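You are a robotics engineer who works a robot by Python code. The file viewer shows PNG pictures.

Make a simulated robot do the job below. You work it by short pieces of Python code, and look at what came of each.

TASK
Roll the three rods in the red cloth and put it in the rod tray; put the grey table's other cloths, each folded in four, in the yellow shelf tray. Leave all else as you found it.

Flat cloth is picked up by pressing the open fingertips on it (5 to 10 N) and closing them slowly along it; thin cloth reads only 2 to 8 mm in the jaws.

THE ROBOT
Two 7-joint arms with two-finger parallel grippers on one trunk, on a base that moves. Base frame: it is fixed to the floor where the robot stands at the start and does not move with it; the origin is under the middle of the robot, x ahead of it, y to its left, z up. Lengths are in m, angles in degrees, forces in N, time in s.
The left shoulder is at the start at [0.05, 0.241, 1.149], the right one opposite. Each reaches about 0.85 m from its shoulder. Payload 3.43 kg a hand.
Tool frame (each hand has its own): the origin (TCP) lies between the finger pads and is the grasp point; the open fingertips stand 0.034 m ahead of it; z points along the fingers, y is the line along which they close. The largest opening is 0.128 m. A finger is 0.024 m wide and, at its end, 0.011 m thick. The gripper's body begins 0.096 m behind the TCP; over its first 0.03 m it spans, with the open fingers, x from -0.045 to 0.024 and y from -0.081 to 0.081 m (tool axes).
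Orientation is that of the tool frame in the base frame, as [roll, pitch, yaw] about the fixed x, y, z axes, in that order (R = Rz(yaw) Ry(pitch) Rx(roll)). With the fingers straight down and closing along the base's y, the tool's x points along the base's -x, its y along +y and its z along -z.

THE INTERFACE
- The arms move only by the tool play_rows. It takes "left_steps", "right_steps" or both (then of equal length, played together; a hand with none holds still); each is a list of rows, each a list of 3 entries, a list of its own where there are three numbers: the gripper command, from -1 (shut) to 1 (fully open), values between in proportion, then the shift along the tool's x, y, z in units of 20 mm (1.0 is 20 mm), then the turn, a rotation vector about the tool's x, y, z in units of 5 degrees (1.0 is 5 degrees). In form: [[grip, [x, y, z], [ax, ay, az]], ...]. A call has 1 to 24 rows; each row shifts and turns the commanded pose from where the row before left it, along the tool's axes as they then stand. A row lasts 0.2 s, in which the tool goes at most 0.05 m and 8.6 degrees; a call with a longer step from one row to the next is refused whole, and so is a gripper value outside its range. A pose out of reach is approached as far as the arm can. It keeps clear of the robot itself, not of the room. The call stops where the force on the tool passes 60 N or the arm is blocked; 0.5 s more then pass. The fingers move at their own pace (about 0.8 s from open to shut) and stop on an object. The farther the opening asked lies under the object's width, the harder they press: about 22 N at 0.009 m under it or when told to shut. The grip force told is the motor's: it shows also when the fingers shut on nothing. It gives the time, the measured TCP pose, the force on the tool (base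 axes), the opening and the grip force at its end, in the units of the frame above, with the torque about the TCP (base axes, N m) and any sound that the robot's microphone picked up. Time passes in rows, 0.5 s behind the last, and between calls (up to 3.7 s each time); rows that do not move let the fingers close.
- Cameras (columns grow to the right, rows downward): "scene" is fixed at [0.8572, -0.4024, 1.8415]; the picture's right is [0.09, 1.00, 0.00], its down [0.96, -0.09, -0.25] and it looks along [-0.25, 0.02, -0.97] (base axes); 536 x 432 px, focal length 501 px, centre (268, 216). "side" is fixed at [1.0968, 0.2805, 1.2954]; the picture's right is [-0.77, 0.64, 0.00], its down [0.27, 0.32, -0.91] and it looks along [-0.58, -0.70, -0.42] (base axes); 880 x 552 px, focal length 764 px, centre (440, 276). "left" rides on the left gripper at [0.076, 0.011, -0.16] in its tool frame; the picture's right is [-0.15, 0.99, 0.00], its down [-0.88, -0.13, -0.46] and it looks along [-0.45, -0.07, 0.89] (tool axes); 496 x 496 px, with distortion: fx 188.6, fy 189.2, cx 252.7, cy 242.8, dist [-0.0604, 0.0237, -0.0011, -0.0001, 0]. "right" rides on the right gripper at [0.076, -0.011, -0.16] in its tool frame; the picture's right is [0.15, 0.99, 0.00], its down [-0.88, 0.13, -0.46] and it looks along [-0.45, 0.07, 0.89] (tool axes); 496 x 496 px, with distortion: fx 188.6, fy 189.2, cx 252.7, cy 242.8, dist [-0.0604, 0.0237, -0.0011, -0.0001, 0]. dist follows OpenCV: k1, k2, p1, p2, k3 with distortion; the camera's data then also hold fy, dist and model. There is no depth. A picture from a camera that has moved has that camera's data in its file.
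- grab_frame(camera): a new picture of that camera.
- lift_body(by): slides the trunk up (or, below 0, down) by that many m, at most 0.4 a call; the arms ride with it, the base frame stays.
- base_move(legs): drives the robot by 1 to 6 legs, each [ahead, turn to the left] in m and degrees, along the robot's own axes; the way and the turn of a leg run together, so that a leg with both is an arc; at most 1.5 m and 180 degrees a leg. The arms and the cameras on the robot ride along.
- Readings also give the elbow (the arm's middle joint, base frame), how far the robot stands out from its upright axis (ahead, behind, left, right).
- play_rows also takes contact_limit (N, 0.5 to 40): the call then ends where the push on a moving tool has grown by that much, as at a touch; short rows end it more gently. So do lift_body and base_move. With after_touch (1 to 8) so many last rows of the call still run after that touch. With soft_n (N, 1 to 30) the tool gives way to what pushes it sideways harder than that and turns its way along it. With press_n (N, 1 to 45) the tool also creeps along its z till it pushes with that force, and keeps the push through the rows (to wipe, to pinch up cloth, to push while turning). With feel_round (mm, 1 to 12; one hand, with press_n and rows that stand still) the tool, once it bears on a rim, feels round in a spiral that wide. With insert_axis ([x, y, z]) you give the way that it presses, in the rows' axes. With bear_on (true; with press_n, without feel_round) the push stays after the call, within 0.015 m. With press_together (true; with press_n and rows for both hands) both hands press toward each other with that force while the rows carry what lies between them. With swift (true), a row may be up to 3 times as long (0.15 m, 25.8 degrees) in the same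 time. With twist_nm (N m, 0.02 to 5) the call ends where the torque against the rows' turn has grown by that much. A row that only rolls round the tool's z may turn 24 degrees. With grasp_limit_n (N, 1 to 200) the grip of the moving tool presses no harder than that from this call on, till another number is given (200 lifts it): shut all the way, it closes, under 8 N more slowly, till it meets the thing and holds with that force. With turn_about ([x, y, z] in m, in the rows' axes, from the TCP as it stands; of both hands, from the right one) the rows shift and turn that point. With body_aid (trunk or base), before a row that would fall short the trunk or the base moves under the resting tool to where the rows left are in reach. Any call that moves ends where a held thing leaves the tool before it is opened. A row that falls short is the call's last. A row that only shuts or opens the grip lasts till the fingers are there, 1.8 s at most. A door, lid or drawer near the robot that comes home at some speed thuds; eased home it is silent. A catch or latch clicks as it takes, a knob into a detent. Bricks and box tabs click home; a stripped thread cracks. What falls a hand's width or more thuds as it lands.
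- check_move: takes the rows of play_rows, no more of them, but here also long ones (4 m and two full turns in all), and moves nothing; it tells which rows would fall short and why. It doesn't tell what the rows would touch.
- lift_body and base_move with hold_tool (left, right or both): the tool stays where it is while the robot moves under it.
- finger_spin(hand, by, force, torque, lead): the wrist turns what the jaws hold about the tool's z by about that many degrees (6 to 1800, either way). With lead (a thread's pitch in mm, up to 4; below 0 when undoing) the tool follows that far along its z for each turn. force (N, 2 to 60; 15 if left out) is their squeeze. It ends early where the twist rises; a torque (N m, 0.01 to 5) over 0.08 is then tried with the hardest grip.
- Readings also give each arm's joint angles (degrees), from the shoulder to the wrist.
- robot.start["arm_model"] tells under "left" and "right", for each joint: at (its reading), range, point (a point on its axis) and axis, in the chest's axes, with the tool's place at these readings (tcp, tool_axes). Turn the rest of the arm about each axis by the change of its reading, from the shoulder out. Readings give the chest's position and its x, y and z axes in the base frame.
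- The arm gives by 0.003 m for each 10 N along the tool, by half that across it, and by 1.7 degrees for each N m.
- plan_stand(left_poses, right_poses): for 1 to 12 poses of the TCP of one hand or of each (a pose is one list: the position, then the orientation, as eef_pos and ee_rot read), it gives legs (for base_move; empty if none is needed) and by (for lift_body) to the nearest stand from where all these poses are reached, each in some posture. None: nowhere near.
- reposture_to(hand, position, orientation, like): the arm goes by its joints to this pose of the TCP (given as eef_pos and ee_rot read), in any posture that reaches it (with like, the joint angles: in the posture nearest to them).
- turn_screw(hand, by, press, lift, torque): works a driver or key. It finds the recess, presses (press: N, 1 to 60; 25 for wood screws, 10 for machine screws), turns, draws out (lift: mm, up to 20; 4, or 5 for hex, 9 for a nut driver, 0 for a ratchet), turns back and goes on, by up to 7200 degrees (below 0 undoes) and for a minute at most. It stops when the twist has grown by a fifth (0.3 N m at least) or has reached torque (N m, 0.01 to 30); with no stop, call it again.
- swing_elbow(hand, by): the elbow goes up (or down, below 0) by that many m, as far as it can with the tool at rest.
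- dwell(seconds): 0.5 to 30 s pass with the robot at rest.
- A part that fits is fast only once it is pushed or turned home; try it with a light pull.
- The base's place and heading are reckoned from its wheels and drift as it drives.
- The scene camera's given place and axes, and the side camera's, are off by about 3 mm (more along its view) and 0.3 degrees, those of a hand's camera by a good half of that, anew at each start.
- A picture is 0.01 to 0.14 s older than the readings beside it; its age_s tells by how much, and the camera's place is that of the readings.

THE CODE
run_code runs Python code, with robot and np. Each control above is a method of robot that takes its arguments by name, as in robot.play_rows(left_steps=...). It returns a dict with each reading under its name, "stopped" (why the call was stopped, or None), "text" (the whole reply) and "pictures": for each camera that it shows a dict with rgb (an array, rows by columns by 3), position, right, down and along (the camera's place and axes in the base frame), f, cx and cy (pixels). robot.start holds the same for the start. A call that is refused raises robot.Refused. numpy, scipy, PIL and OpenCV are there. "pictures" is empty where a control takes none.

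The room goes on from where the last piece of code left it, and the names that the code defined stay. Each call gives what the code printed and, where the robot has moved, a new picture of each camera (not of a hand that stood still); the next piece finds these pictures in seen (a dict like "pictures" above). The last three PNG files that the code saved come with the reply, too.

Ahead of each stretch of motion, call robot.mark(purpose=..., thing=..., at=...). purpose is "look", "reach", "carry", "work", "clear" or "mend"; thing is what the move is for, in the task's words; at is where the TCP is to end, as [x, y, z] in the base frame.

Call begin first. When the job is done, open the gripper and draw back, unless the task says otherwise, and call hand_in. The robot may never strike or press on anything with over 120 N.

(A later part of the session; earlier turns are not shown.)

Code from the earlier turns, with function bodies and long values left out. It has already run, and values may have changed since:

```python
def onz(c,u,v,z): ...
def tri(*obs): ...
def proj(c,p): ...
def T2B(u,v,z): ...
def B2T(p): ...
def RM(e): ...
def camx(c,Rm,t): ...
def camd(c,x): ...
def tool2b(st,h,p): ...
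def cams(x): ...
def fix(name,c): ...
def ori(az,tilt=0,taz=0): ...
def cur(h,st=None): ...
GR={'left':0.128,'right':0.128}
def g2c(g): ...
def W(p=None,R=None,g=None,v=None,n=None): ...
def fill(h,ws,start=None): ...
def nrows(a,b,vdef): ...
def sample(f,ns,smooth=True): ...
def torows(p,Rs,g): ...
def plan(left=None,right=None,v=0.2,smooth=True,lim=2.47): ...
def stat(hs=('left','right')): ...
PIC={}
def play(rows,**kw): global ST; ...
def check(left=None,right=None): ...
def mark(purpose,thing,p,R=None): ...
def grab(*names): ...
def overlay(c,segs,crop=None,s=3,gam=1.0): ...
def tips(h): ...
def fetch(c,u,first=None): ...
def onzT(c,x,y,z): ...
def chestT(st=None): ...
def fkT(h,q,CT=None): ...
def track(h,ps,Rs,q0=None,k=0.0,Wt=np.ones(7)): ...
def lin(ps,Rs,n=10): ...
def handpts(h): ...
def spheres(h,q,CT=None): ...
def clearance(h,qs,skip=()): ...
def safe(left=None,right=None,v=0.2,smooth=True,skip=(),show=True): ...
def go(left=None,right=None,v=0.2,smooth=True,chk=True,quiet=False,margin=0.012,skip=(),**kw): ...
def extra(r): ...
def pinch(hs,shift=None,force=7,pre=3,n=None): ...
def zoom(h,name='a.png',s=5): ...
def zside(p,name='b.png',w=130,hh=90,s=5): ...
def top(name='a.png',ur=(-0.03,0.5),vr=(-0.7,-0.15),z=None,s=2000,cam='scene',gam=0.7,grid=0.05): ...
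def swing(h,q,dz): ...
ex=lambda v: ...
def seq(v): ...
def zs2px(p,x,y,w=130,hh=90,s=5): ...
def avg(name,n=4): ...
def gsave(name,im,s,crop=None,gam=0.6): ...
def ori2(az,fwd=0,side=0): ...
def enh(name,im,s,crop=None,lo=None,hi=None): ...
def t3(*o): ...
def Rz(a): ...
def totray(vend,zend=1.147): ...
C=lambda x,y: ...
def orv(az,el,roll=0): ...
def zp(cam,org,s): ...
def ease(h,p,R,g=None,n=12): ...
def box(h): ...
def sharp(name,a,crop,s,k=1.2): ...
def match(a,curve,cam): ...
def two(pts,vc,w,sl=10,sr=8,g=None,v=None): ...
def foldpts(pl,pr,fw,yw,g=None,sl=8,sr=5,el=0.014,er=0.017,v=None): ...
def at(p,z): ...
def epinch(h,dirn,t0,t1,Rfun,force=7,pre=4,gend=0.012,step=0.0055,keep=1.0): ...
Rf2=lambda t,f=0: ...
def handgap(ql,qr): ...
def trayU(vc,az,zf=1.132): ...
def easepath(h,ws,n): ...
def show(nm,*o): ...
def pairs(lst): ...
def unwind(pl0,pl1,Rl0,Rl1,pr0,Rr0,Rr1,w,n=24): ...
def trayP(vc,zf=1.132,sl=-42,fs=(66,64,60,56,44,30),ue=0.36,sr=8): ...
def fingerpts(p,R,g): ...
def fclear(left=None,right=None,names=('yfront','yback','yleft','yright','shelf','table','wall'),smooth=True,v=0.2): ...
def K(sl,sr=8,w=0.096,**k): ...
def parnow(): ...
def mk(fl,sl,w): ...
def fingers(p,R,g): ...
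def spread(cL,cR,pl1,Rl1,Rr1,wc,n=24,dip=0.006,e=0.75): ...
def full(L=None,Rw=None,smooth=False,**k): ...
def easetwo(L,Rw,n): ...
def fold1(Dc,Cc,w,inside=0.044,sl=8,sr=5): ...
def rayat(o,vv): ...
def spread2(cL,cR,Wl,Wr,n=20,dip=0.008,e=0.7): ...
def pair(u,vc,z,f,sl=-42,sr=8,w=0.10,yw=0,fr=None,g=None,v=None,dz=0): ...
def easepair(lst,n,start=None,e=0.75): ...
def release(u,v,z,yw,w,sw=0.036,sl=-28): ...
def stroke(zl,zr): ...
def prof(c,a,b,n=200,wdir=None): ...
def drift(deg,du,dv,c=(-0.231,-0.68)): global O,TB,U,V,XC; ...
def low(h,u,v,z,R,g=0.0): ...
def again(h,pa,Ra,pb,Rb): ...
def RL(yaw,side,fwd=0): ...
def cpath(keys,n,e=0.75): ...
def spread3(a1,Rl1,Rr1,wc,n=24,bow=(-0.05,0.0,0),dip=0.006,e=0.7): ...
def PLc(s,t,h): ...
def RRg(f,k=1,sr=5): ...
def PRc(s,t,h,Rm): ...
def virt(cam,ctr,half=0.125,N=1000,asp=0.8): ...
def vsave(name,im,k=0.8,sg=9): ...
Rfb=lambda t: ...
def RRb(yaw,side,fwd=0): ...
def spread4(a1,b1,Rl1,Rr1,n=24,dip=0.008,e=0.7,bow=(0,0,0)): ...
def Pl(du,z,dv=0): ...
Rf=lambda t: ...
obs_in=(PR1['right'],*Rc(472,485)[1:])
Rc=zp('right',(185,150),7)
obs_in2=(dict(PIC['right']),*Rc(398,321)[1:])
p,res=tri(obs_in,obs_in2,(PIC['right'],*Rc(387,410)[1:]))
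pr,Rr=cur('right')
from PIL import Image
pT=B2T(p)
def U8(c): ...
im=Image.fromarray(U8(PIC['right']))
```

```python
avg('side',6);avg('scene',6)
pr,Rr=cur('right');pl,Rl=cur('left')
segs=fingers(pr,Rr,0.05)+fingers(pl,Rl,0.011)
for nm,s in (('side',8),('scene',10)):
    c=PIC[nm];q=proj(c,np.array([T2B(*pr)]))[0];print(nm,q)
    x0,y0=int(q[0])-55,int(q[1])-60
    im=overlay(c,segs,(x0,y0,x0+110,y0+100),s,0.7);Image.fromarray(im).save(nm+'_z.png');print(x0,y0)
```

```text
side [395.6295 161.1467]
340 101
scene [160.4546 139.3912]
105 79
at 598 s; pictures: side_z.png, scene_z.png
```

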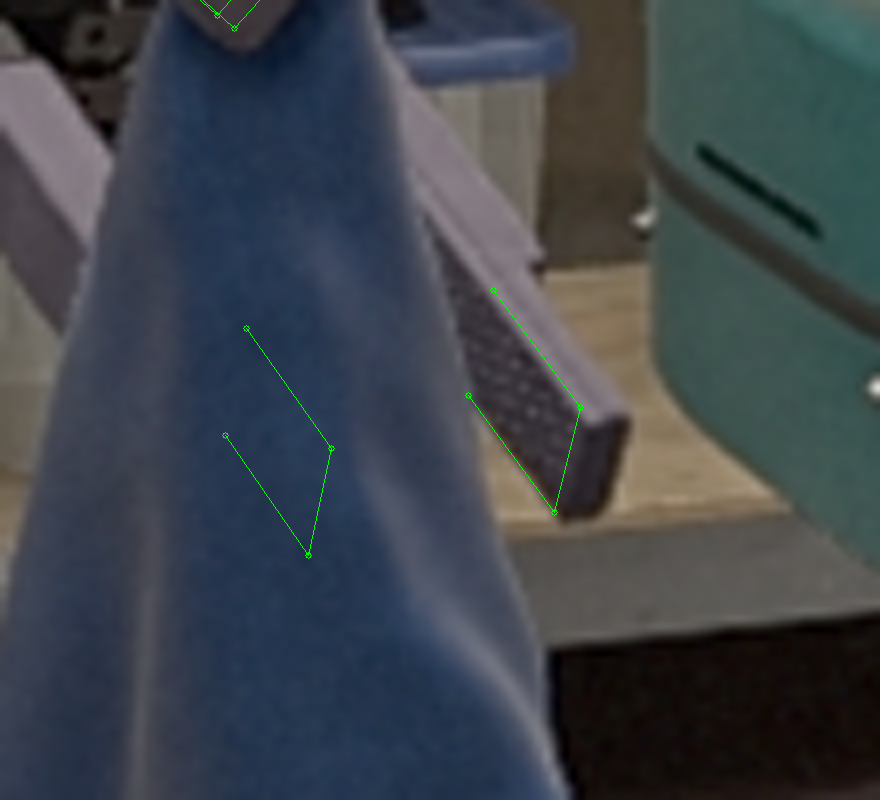

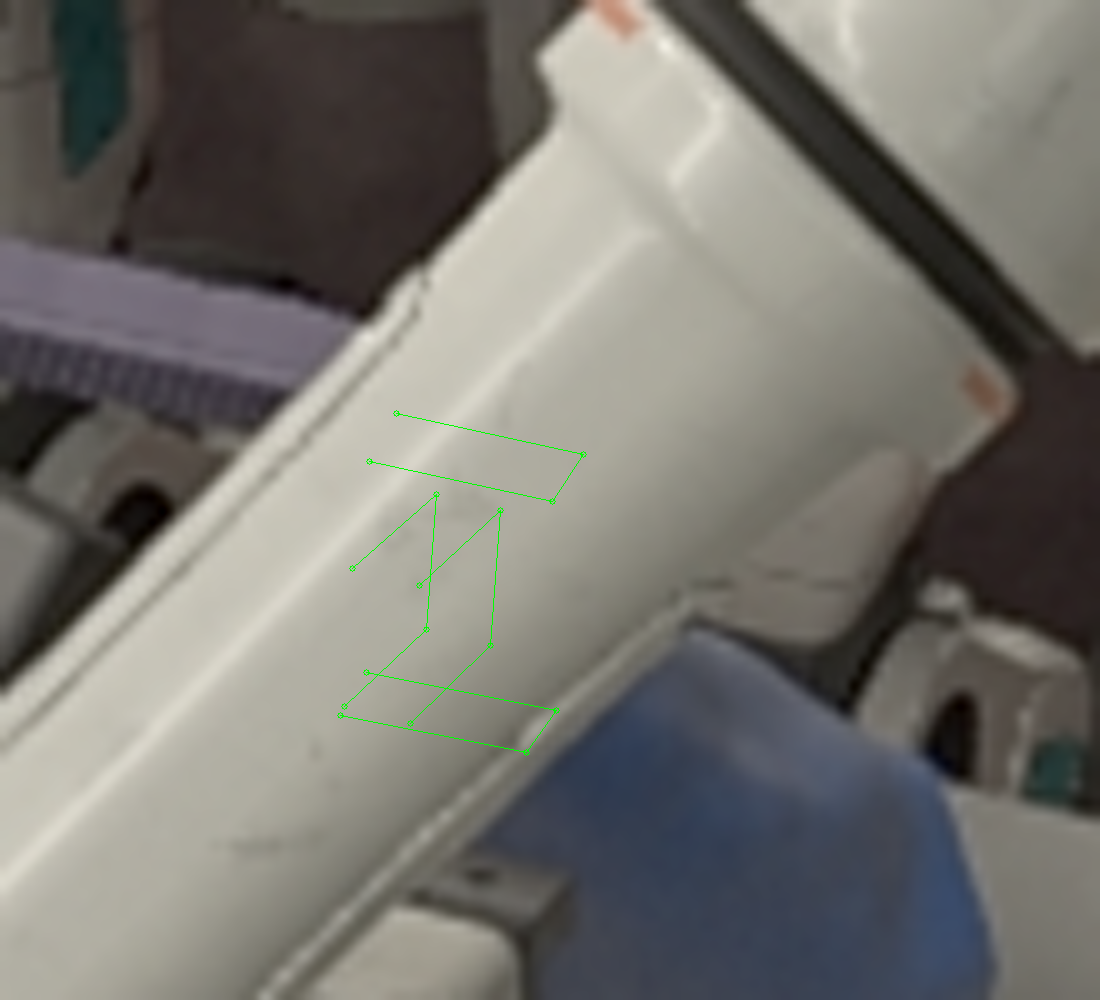

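```python
avg('left',8);avg('right',8)
segsR=fingers(pr,Rr,0.05)
im=overlay(PIC['left'],segsR,(195,190,305,290),9,0.6);Image.fromarray(im).save('a.png')
im=overlay(PIC['right'],segsR,(205,170,305,290),9,0.5);Image.fromarray(im).save('b.png')
```

```text
at 598 s; pictures: a.png, b.png
```

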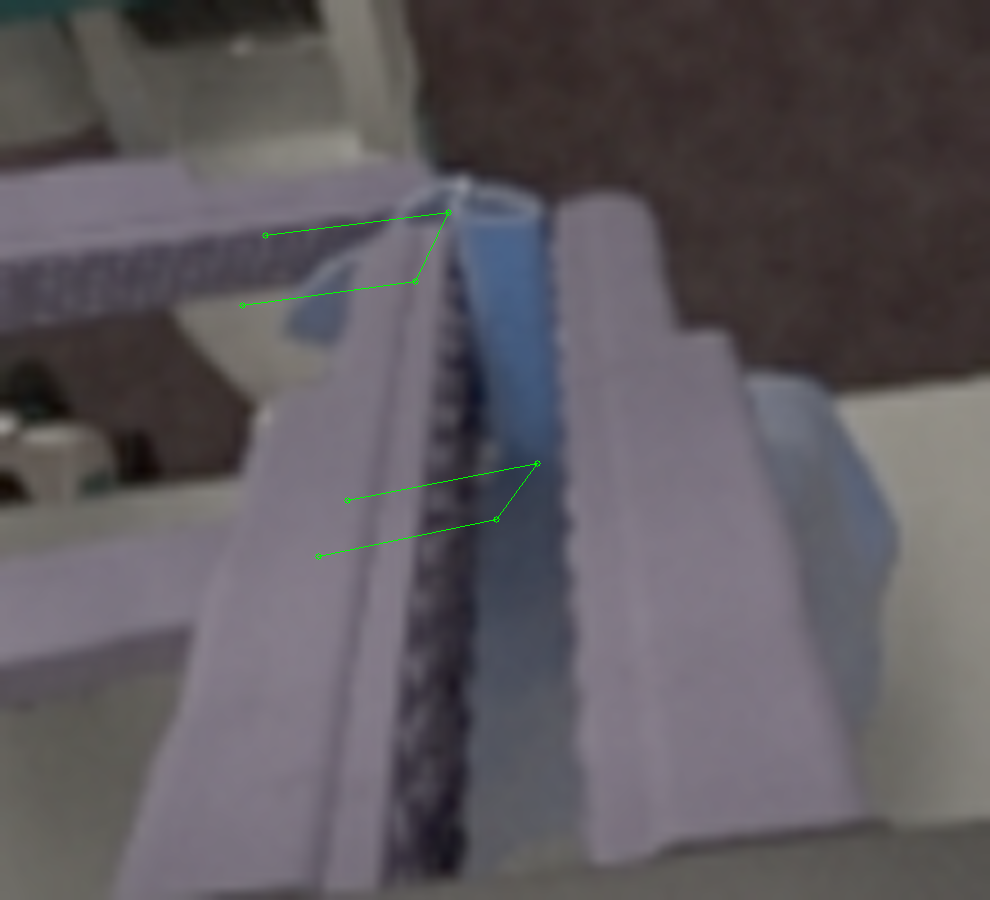

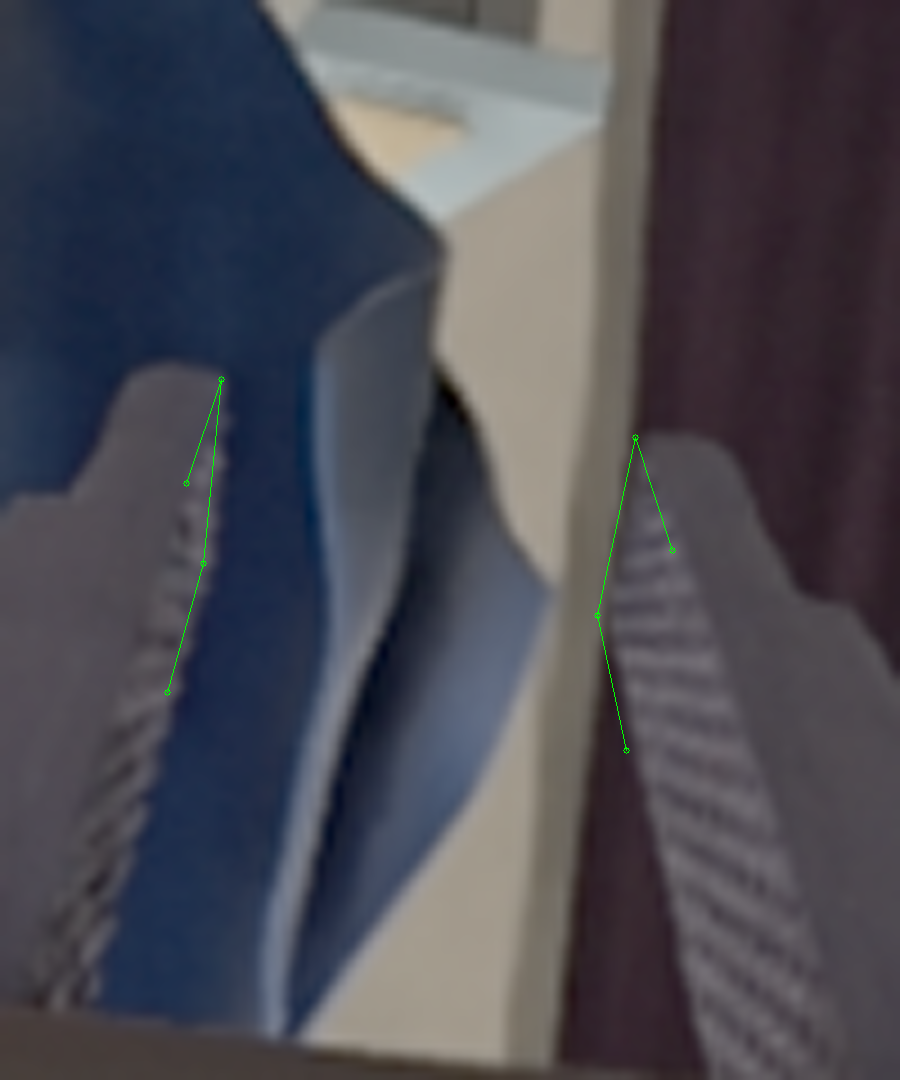

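```python
pr,Rr=cur('right');p1=pr+0.004*Rr[:,2]
mark('reach','blue cloth',p1,Rr)
r=go(None,[W(p1,None,0.014,n=2),W(None,None,0.0,n=1)])
```

```text
right tip [ 0.0498 -0.4329  0.9863] z [-0.2   0.88 -0.42] x [ 0.09 -0.41 -0.91] gap 0.0028 gf 22.1 F [-1.2 -0.7 -1.8] q [100.6, 10.0, -109.5, 110.6, 133.0, -6.5, -40.8] elb [ 0.13 -0.95  1.2 ]
at 599 s; pictures: scene, right, side
```

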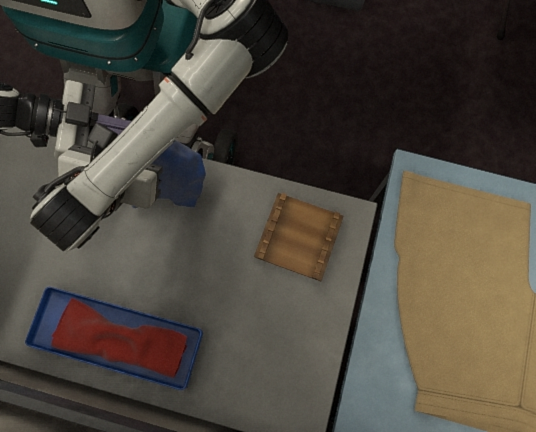

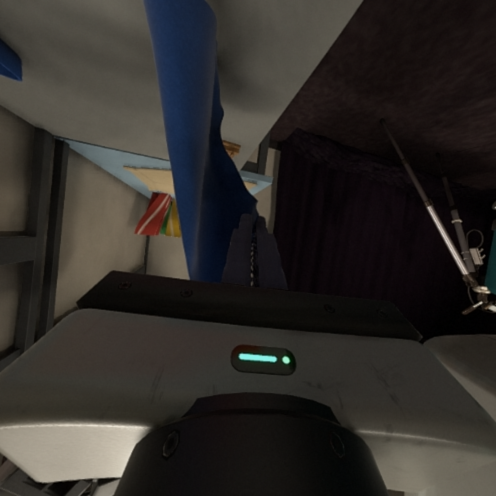

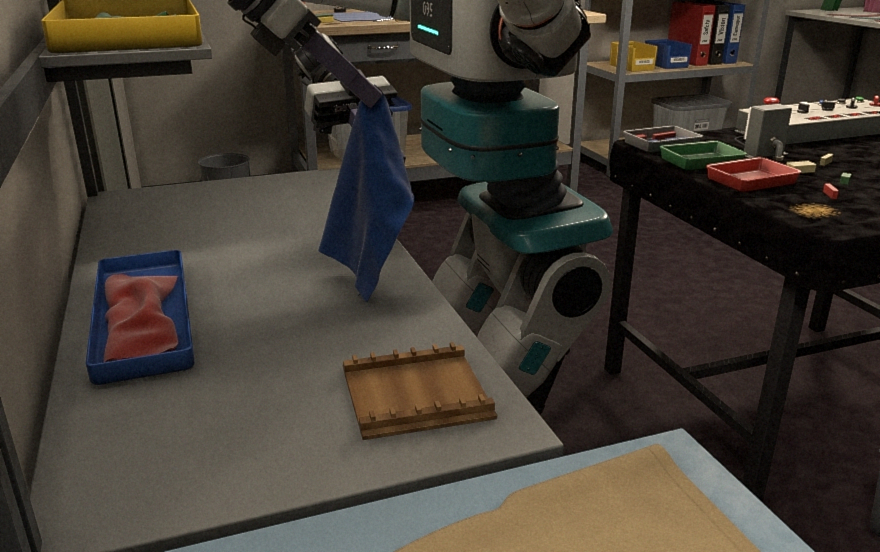

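```python
avg('right',6);avg('left',6)
pr,Rr=cur('right')
Image.fromarray(overlay(PIC['right'],[],(205,170,305,290),8,0.5)).save('b.png')
Image.fromarray(overlay(PIC['left'],[],(195,190,305,290),8,0.6)).save('a.png')
wb=0.093
Wl,Wr=pair(0.14,-0.55,1.175,15,-42,6,wb)
Ls,Rs=spread2(np.array([0,0,0.]),np.array([-0.012,0,-0.005]),Wl,Wr,n=20,dip=0.006)
safe(Ls,Rs,smooth=False)
for a,b in list(zip(Ls,Rs))[::2]:
    A=[a['p']+a['R']@np.array(c) for c in [(-0.012,0,0),(0.012,0,0)]];Bq=[b['p']+b['R']@np.array(c) for c in [(-0.012,0,0),(-0.012,0,-0.03)]]
    print(a['p'].round(3),b['p'].round(3),[round(float(np.linalg.norm(x-y)),3) for x in A for y in Bq])
rows,SM=plan(Ls,Rs,0.2,False)
print(robot.check_move(left_steps=rows['left'],right_steps=rows['right'])['text'])
```

```text
corner distance 0.091 0.082
left 20 rows; end q [ 170.   67. -139.  114.  -31.   69.  -58.] elbow [-0.14 -0.16  1.28] {}
right 20 rows; end q [ 151.    2. -105.   84.  138.  -80.  -16.] elbow [-0.02 -0.91  1.42] {}
[ 0.083 -0.422  1.085] [ 0.051 -0.436  0.988] [0.088, 0.082, 0.098, 0.091]
[ 0.085 -0.425  1.089] [ 0.054 -0.446  0.995] [0.087, 0.082, 0.096, 0.089]
[ 0.09  -0.432  1.096] [ 0.06  -0.463  1.007] [0.085, 0.083, 0.093, 0.088]
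[ 0.097 -0.442  1.107] [ 0.071 -0.488  1.027] [0.083, 0.084, 0.089, 0.085]
[ 0.106 -0.455  1.121] [ 0.084 -0.516  1.055] [0.082, 0.087, 0.083, 0.081]
[ 0.116 -0.469  1.137] [ 0.1   -0.544  1.088] [0.083, 0.091, 0.078, 0.079]
[ 0.125 -0.482  1.151] [ 0.115 -0.567  1.119] [0.085, 0.095, 0.075, 0.078]
[ 0.132 -0.492  1.162] [ 0.126 -0.582  1.145] [0.088, 0.098, 0.073, 0.078]
[ 0.137 -0.499  1.17 ] [ 0.134 -0.591  1.162] [0.089, 0.1, 0.073, 0.078]
[ 0.139 -0.502  1.174] [ 0.138 -0.595  1.172] [0.09, 0.101, 0.073, 0.079]
every row is in reach
at 600 s; pictures: scene, side, b.png, a.png
```

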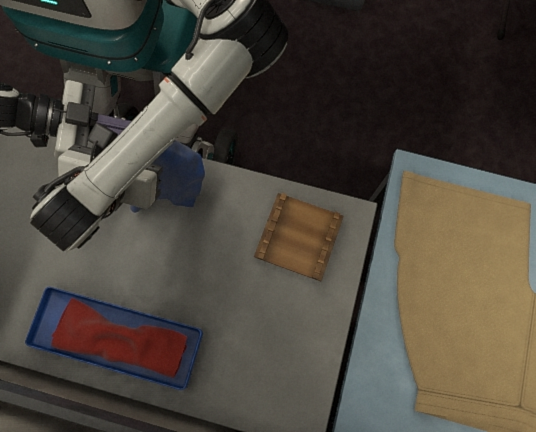

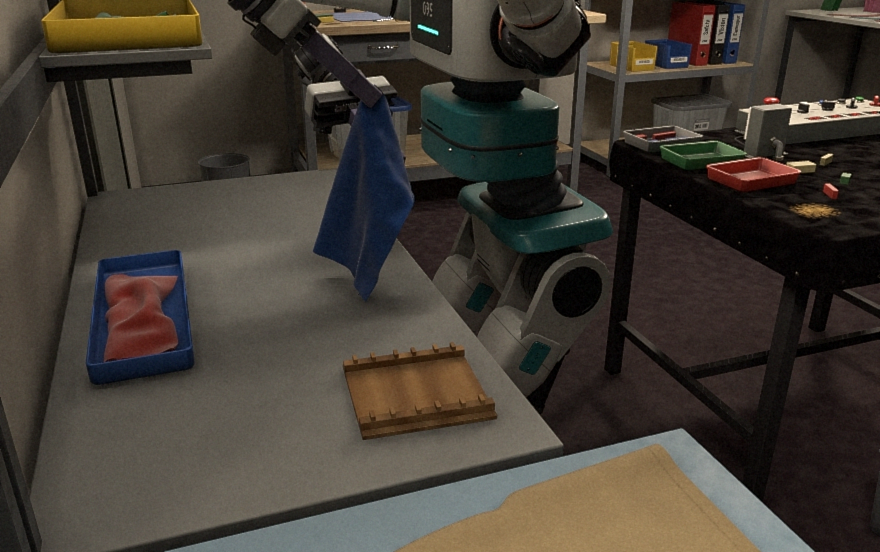

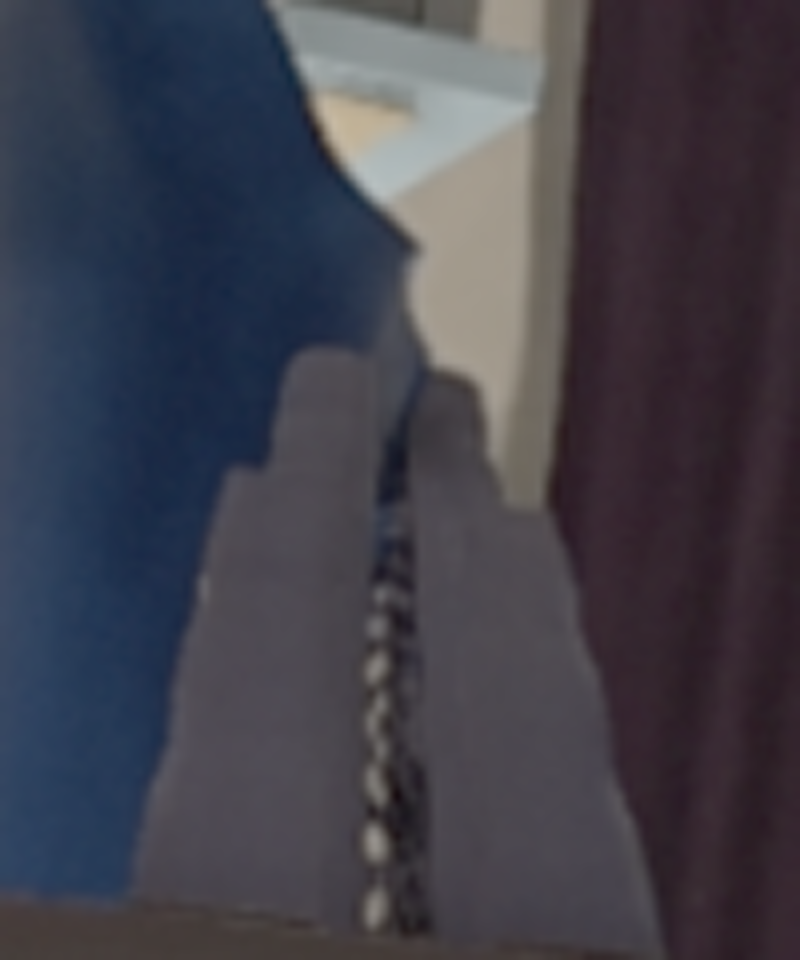

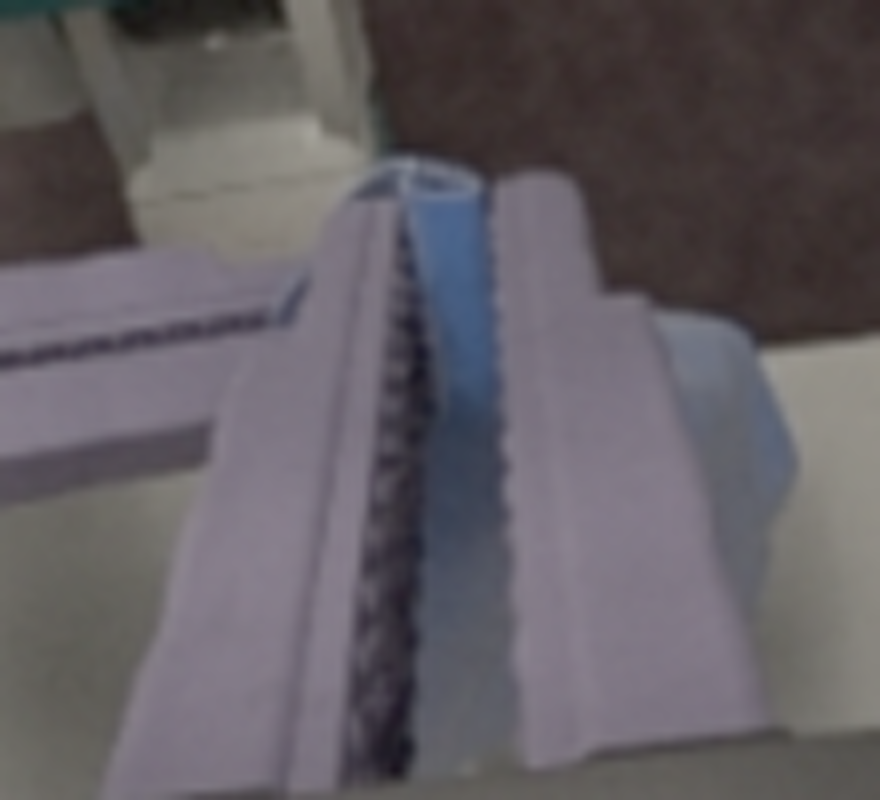

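```python
wb=0.092
Wl,Wr=pair(0.14,-0.55,1.175,15,-42,6,wb,dz=-0.003)
Ls,Rs=spread2(np.array([0,0,0.]),np.array([-0.012,0,-0.005]),Wl,Wr,n=20,dip=0.006)
mark('carry','blue cloth',Wl['p'],Wl['R'])
r=go(Ls,Rs,smooth=False)
```

```text
corner distance 0.091 0.081
left tip [ 0.1396 -0.5042  1.1766] z [ 0.19 -0.67 -0.72] x [-0.18 -0.74  0.64] gap 0.0112 gf 21.8 F [0.  0.4 1.4] q [149.8, 72.3, -113.9, 113.9, -38.5, 74.5, -50.6] elb [-0.12 -0.15  1.24]
right tip [ 0.1409 -0.5953  1.1737] z [ 0.26  0.11 -0.96] x [ 0.03 -0.99 -0.1 ] gap 0.0028 gf 22.3 F [-0.3  0.3 -0.1] q [148.1, 2.3, -101.9, 84.0, 135.5, -81.2, -14.3] elb [-0.01 -0.91  1.41]
at 604 s; pictures: scene, right, left, side
```

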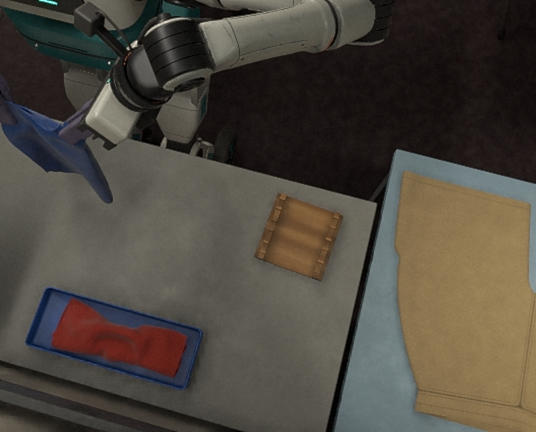

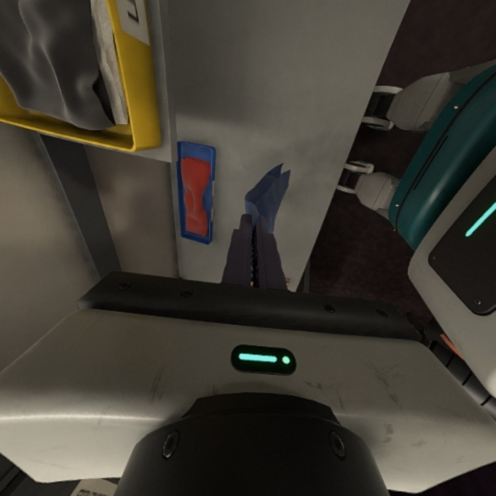

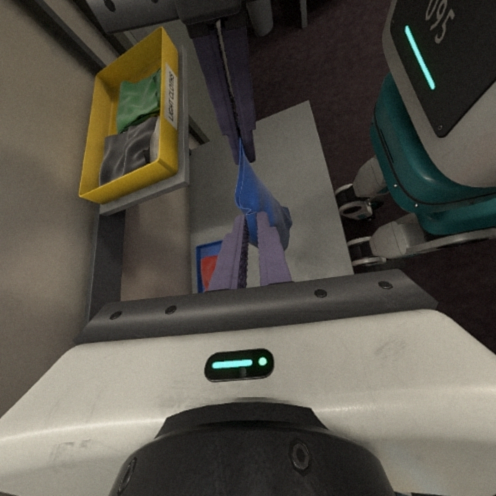

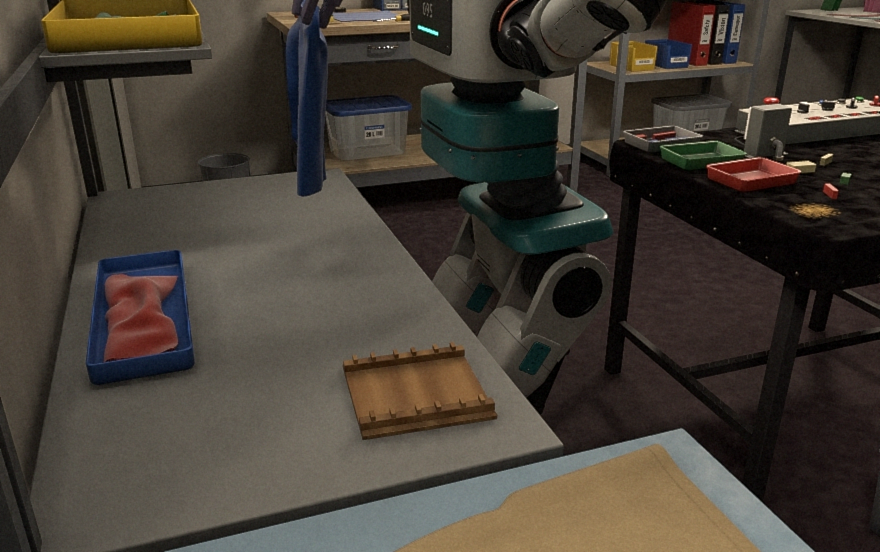

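```python
avg('right',5);avg('left',5);avg('side',3);avg('scene',3)
Image.fromarray(overlay(PIC['right'],[],(215,140,325,250),8,0.6)).save('b.png')
Image.fromarray(overlay(PIC['left'],[],(200,120,320,270),7,0.6)).save('a.png')
A=overlay(PIC['side'],[],(260,0,360,210),4,0.6);B_=overlay(PIC['scene'],[],(0,30,170,240),4,0.7)
Image.fromarray(np.hstack([A,B_])).save('c.png')
```

```text
at 605 s; pictures: b.png, a.png, c.png
```

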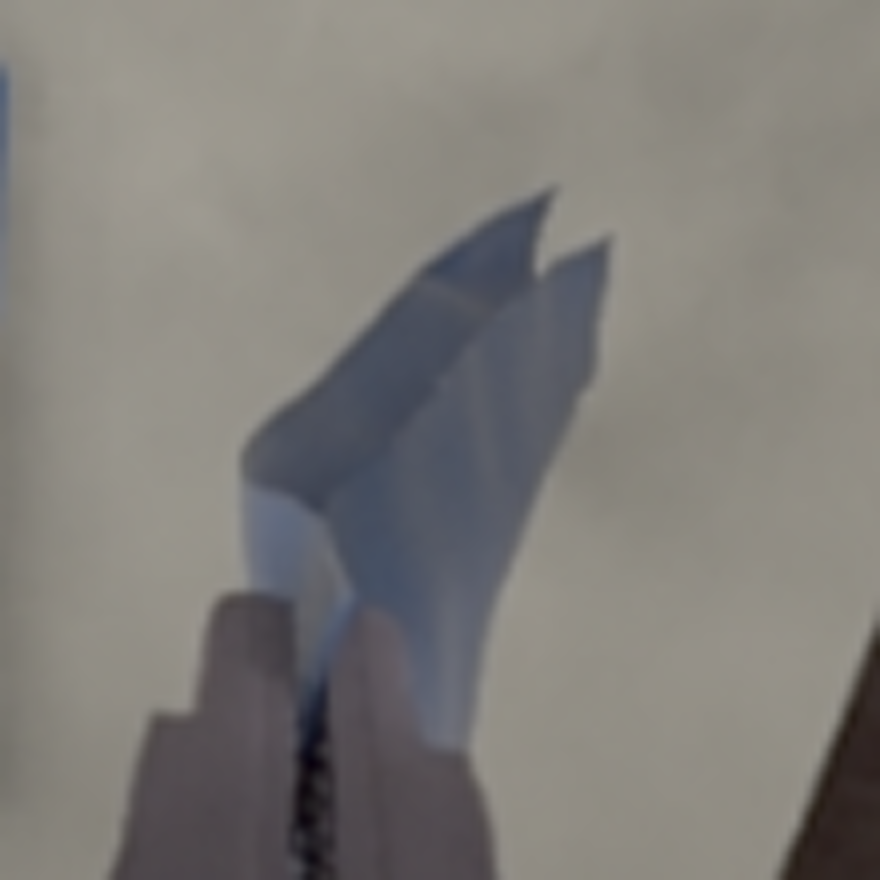

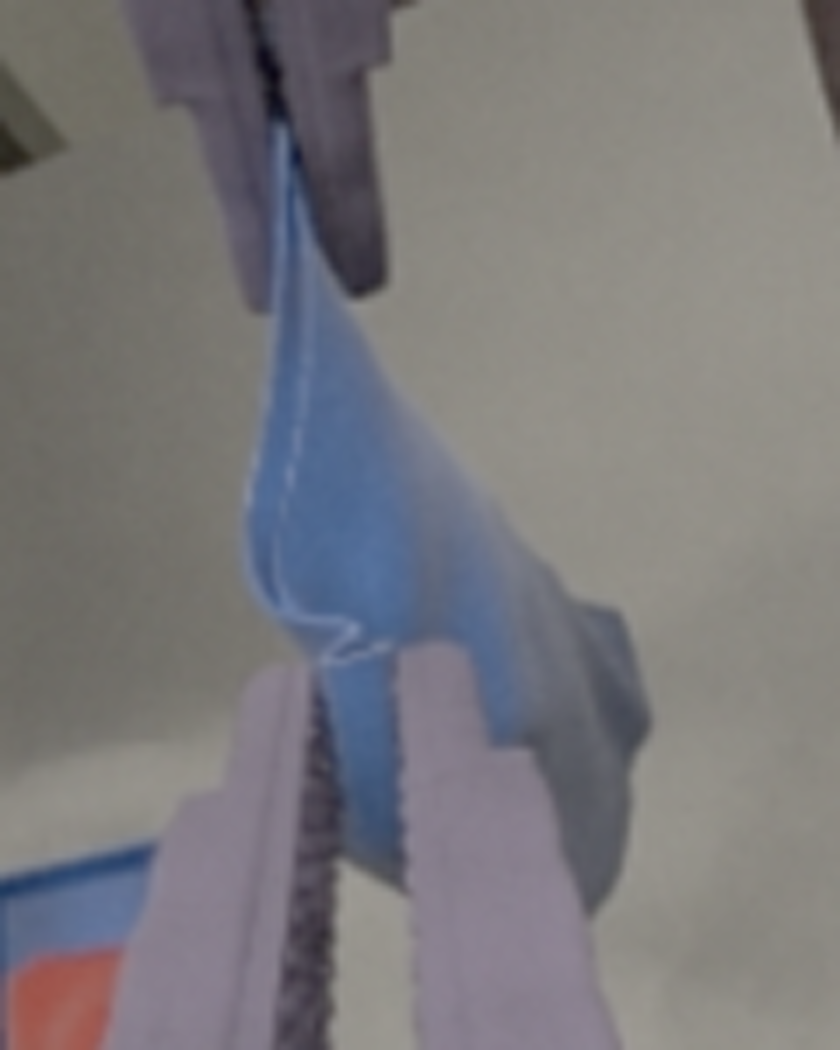

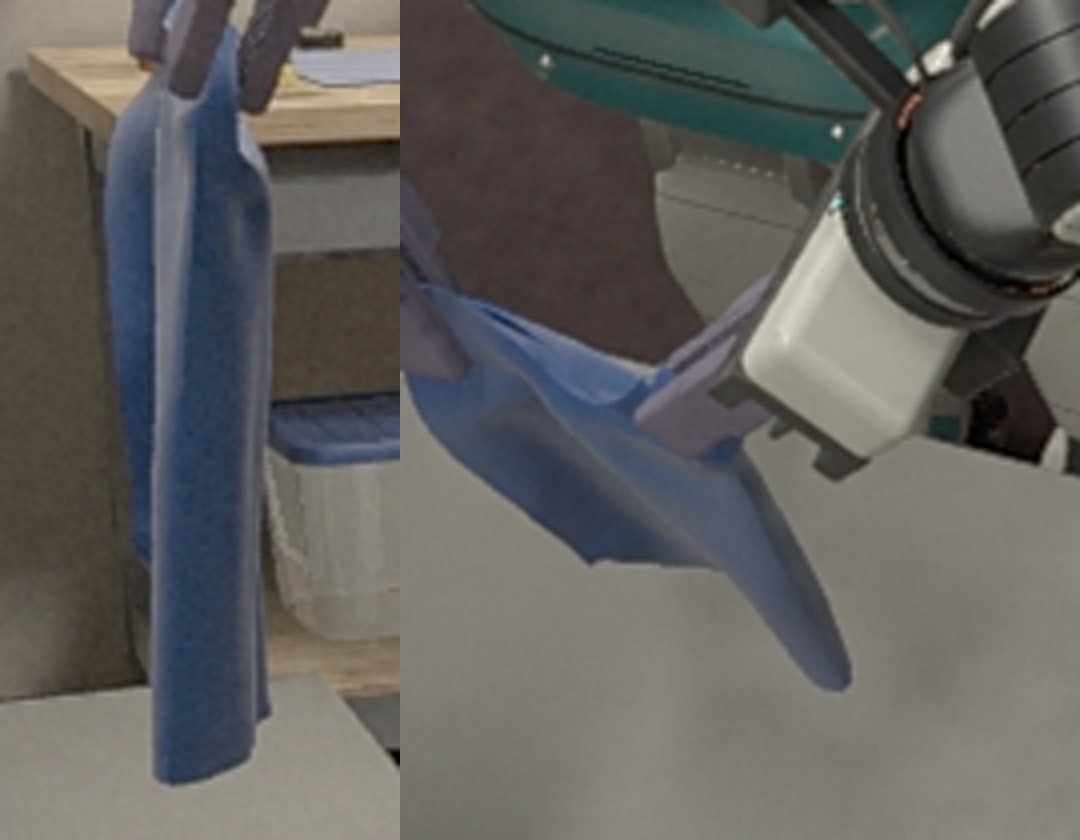

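```python
Rc=zp('right',(215,140),8);Lc=zp('left',(200,120),7);Sd=zp('side',(260,0),4);Sc=lambda x,y:('scene',(x-400)/4,30+y/4)
print('inner foot corner',t3(Rc(554,187),Sc(593,565)),t3(Rc(554,187),Lc(580,603)),t3(Rc(554,187),Lc(620,610)))
print('outer foot corner',t3(Rc(610,235),Lc(620,610)),t3(Rc(610,235),Lc(580,603)))
print('spine foot',t3(Sc(842,688),Sd(185,782)))
print('outer bulge',t3(Sd(268,715),Lc(651,725)),t3(Sd(268,715),Rc(595,375)),t3(Lc(651,725),Rc(595,375)))
print('inner bulge',t3(Rc(243,465),Sd(107,180)))
print('top edge',t3(Sc(615,403),Lc(262,595)),t3(Sc(428,288),Lc(282,125)))
```

```text
inner foot corner (array([ 0.1471, -0.6323,  0.9445]), np.float64(0.0064)) (array([ 0.14  , -0.6276,  0.9291]), np.float64(0.0027)) (array([ 0.1344, -0.6261,  0.9187]), np.float64(0.0092))
outer foot corner (array([ 0.1244, -0.6195,  0.9333]), np.float64(0.0008)) (array([ 0.1298, -0.6207,  0.9454]), np.float64(0.0052))
spine foot (array([ 0.1723, -0.5074,  0.927 ]), np.float64(0.0034))
outer bulge (array([ 0.122 , -0.5791,  0.9268]), np.float64(0.001)) (array([ 0.1214, -0.5816,  0.9262]), np.float64(0.0011)) (array([ 0.121 , -0.5804,  0.9225]), np.float64(0.0005))
inner bulge (array([ 0.1638, -0.6079,  1.1295]), np.float64(0.0006))
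top edge (array([ 0.1479, -0.5204,  1.1896]), np.float64(0.0022)) (array([ 0.1302, -0.5866,  1.2077]), np.float64(0.0004))
at 605 s; pictures: none, as the robot has not moved
```

```python
wb=0.095;vc=-0.887
Ls,Rs=easepair([(0.155,-0.69,1.29,28,K(-42,6,0.093,dz=-0.004)),(0.185,-0.812,1.415,47,K(-42,5,wb,dz=-0.004)),(0.245,vc+0.008,1.458,56,K(-42,4,wb,dz=-0.004)),(0.308,vc,1.447,58,K(-42,4,wb,dz=-0.004))],24)
safe(Ls,Rs,smooth=False)
rows,SM=plan(Ls,Rs,0.2,False)
print(robot.check_move(left_steps=rows['left'],right_steps=rows['right'])['text'])
print([round(w_['g'],4) for w_ in Ls][::6],GR)
```

```text
left 24 rows; end q [145.   3. -96.  54. -57.  52. -52.] elbow [-0.   -0.44  1.4 ] {}
right 24 rows; end q [150.  41. -90.  75.  94. -89. -56.] elbow [-0.05 -1.11  1.36] {}
every row is in reach
[0.0, 0.0, 0.0, 0.0] {'left': 0.0, 'right': 0.0}
at 605 s; pictures: scene, side
```

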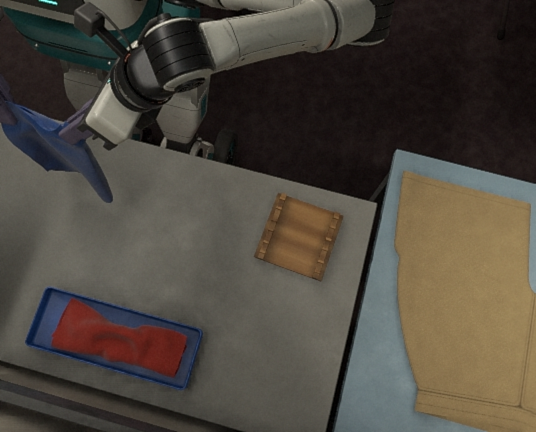

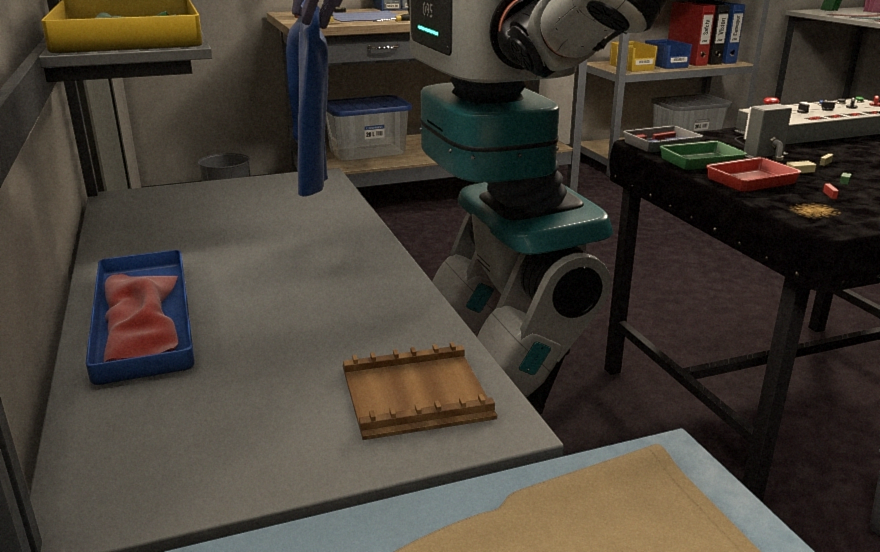

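```python
mark('carry','blue cloth',Ls[-1]['p'],Ls[-1]['R'])
r=go(Ls,Rs,smooth=False)
```

```text
left tip [ 0.3101 -0.8377  1.4492] z [ 0.63 -0.67 -0.39] x [-0.56 -0.74  0.36] gap 0.0109 gf 21.5 F [-1.4  0.1  2.6] q [144.4, 3.4, -95.7, 54.7, -57.9, 52.5, -51.0] elb [ 0.   -0.44  1.4 ]
right tip [ 0.3075 -0.9334  1.4465] z [ 0.85  0.07 -0.53] x [ 0.06 -1.   -0.03] gap 0.0028 gf 22.3 F [ 1.6  2.3 -0.5] q [150.7, 40.4, -92.2, 74.7, 95.1, -88.0, -55.8] elb [-0.06 -1.1   1.37]
at 610 s; pictures: scene, right, left, side
```

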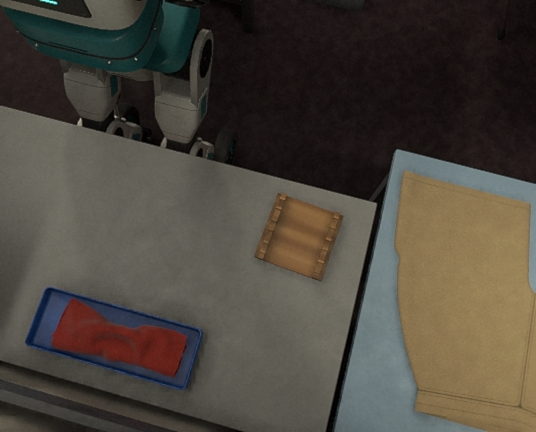

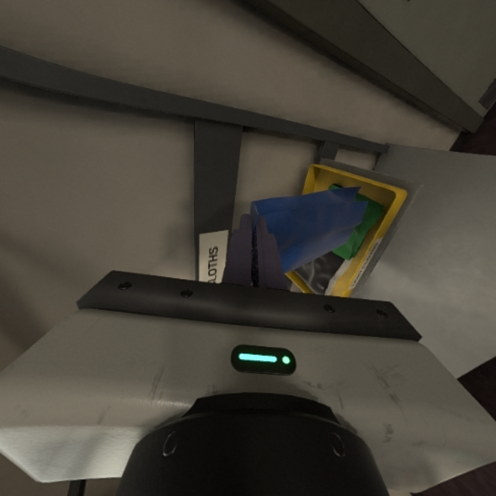

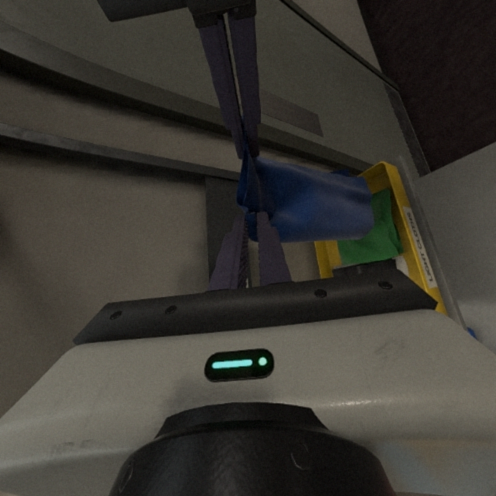

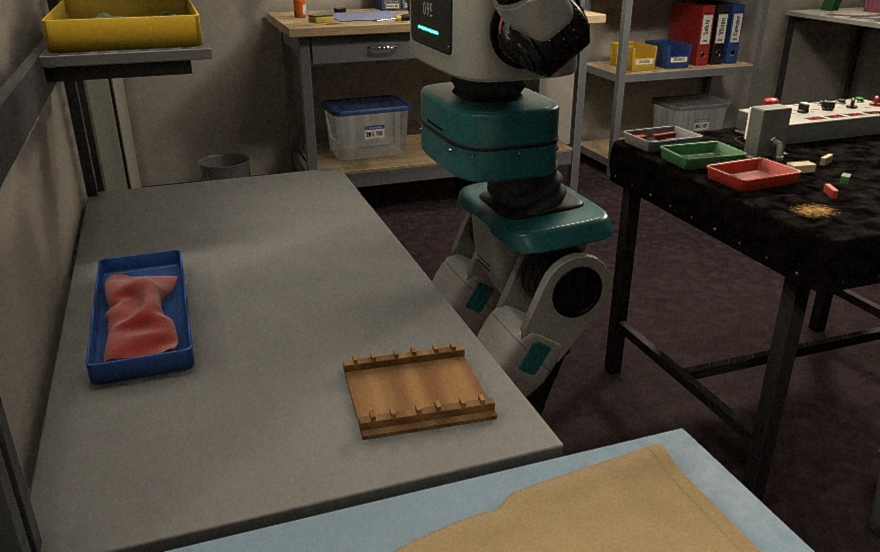

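```python
avg('right',8);avg('left',8)
Image.fromarray(overlay(PIC['right'],[],(240,160,410,300),6,0.5)).save('b.png')
Image.fromarray(overlay(PIC['left'],[],(230,140,420,280),6,0.5)).save('a.png')
```

```text
at 611 s; pictures: b.png, a.png
```

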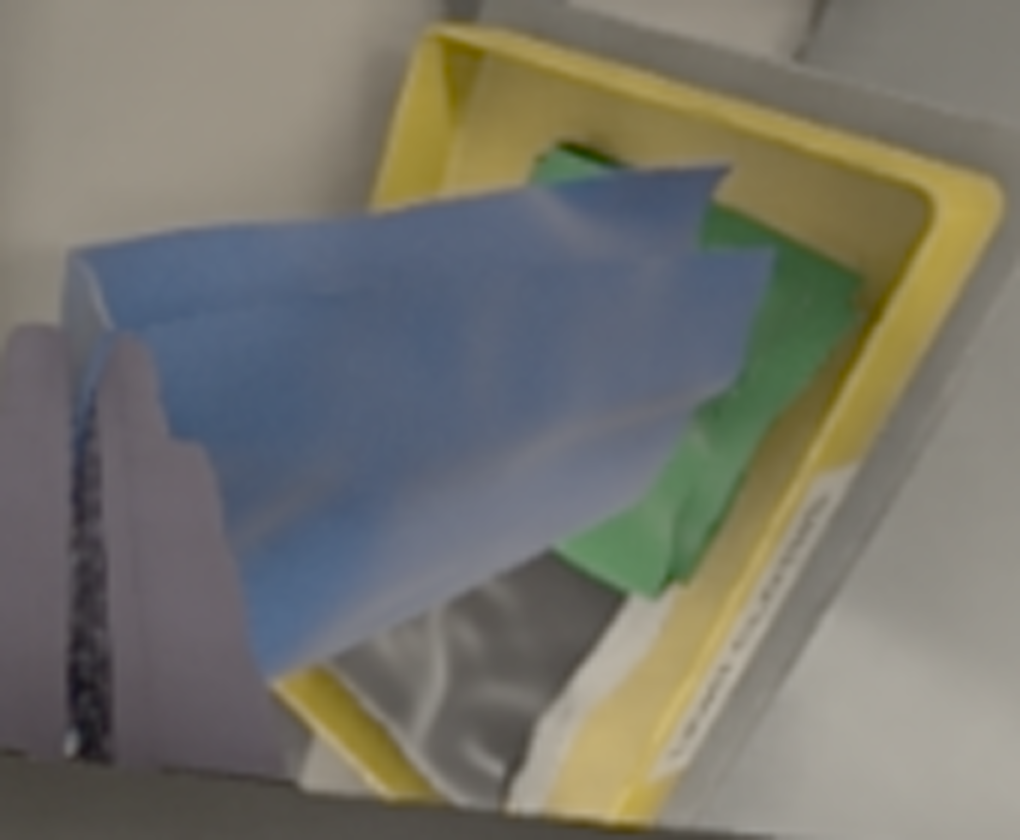

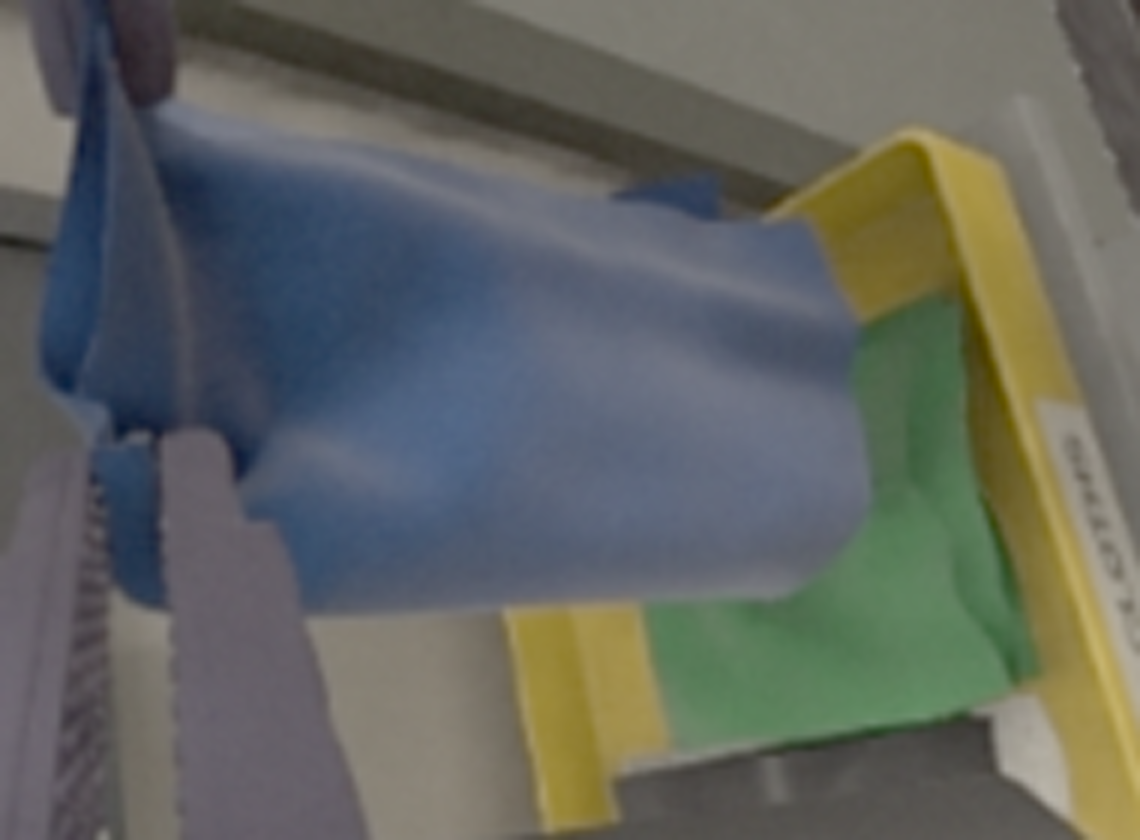

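```python
Rc=zp('right',(240,160),6);Lc=zp('left',(230,140),6)
print('inner corner',t3(Rc(729,165),Lc(714,175)))
print('outer corner',t3(Rc(774,250),Lc(810,218)))
print('bulge',t3(Rc(742,373),Lc(860,325)))
print('notch',t3(Rc(697,410),Lc(850,378)))
print('bulge2',t3(Rc(640,498),Lc(868,510)),t3(Rc(660,470),Lc(868,490)))
print('spine',t3(Rc(600,522),Lc(790,597)),t3(Rc(560,545),Lc(790,597)))
print('green fr',t3(Rc(862,280),Lc(958,297)),'fl',t3(Rc(685,582),Lc(1038,675)),t3(Rc(655,598),Lc(1015,683)))
print('tray rim fr',t3(Rc(930,200),Lc(920,138)))
print('green back right z1.15',B2T(onz(PIC['right'],*Rc(560,145)[1:],1.148)) if 'onz' in globals() else None)
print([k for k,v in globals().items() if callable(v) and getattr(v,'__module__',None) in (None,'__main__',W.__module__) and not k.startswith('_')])
```

```text
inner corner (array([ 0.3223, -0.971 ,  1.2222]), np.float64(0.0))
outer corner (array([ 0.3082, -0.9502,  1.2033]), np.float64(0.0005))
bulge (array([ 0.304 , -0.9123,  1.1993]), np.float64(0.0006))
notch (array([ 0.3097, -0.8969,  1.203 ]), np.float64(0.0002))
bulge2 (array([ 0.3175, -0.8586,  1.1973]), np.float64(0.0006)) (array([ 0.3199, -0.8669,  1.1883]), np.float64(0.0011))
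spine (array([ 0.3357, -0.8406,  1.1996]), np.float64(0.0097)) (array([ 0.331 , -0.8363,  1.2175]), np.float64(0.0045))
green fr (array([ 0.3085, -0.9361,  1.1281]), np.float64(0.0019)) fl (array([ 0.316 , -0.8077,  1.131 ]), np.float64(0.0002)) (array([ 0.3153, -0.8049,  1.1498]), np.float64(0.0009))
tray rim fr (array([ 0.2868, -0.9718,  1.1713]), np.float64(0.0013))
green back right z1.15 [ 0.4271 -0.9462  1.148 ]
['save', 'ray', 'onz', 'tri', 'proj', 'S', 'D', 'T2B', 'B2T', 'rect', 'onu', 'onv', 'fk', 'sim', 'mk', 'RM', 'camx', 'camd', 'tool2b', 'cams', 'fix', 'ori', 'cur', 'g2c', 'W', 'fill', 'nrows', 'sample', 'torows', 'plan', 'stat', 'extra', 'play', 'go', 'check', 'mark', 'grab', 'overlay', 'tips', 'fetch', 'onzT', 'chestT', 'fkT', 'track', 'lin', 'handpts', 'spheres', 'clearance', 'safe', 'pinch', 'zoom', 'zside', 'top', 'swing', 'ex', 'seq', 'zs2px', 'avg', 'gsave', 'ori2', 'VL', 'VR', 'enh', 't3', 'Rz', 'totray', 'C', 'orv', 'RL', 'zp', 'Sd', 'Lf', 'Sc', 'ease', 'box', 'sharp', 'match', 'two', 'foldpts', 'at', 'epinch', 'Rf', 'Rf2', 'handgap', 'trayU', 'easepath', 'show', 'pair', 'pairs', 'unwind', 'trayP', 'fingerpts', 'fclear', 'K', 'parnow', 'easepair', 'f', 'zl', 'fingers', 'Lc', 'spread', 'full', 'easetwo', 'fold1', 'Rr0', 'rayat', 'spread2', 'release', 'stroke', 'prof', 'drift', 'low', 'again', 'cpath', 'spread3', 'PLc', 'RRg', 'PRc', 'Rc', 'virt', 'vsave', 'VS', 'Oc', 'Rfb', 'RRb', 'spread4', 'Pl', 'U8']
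at 611 s; pictures: none, as the robot has not moved
```

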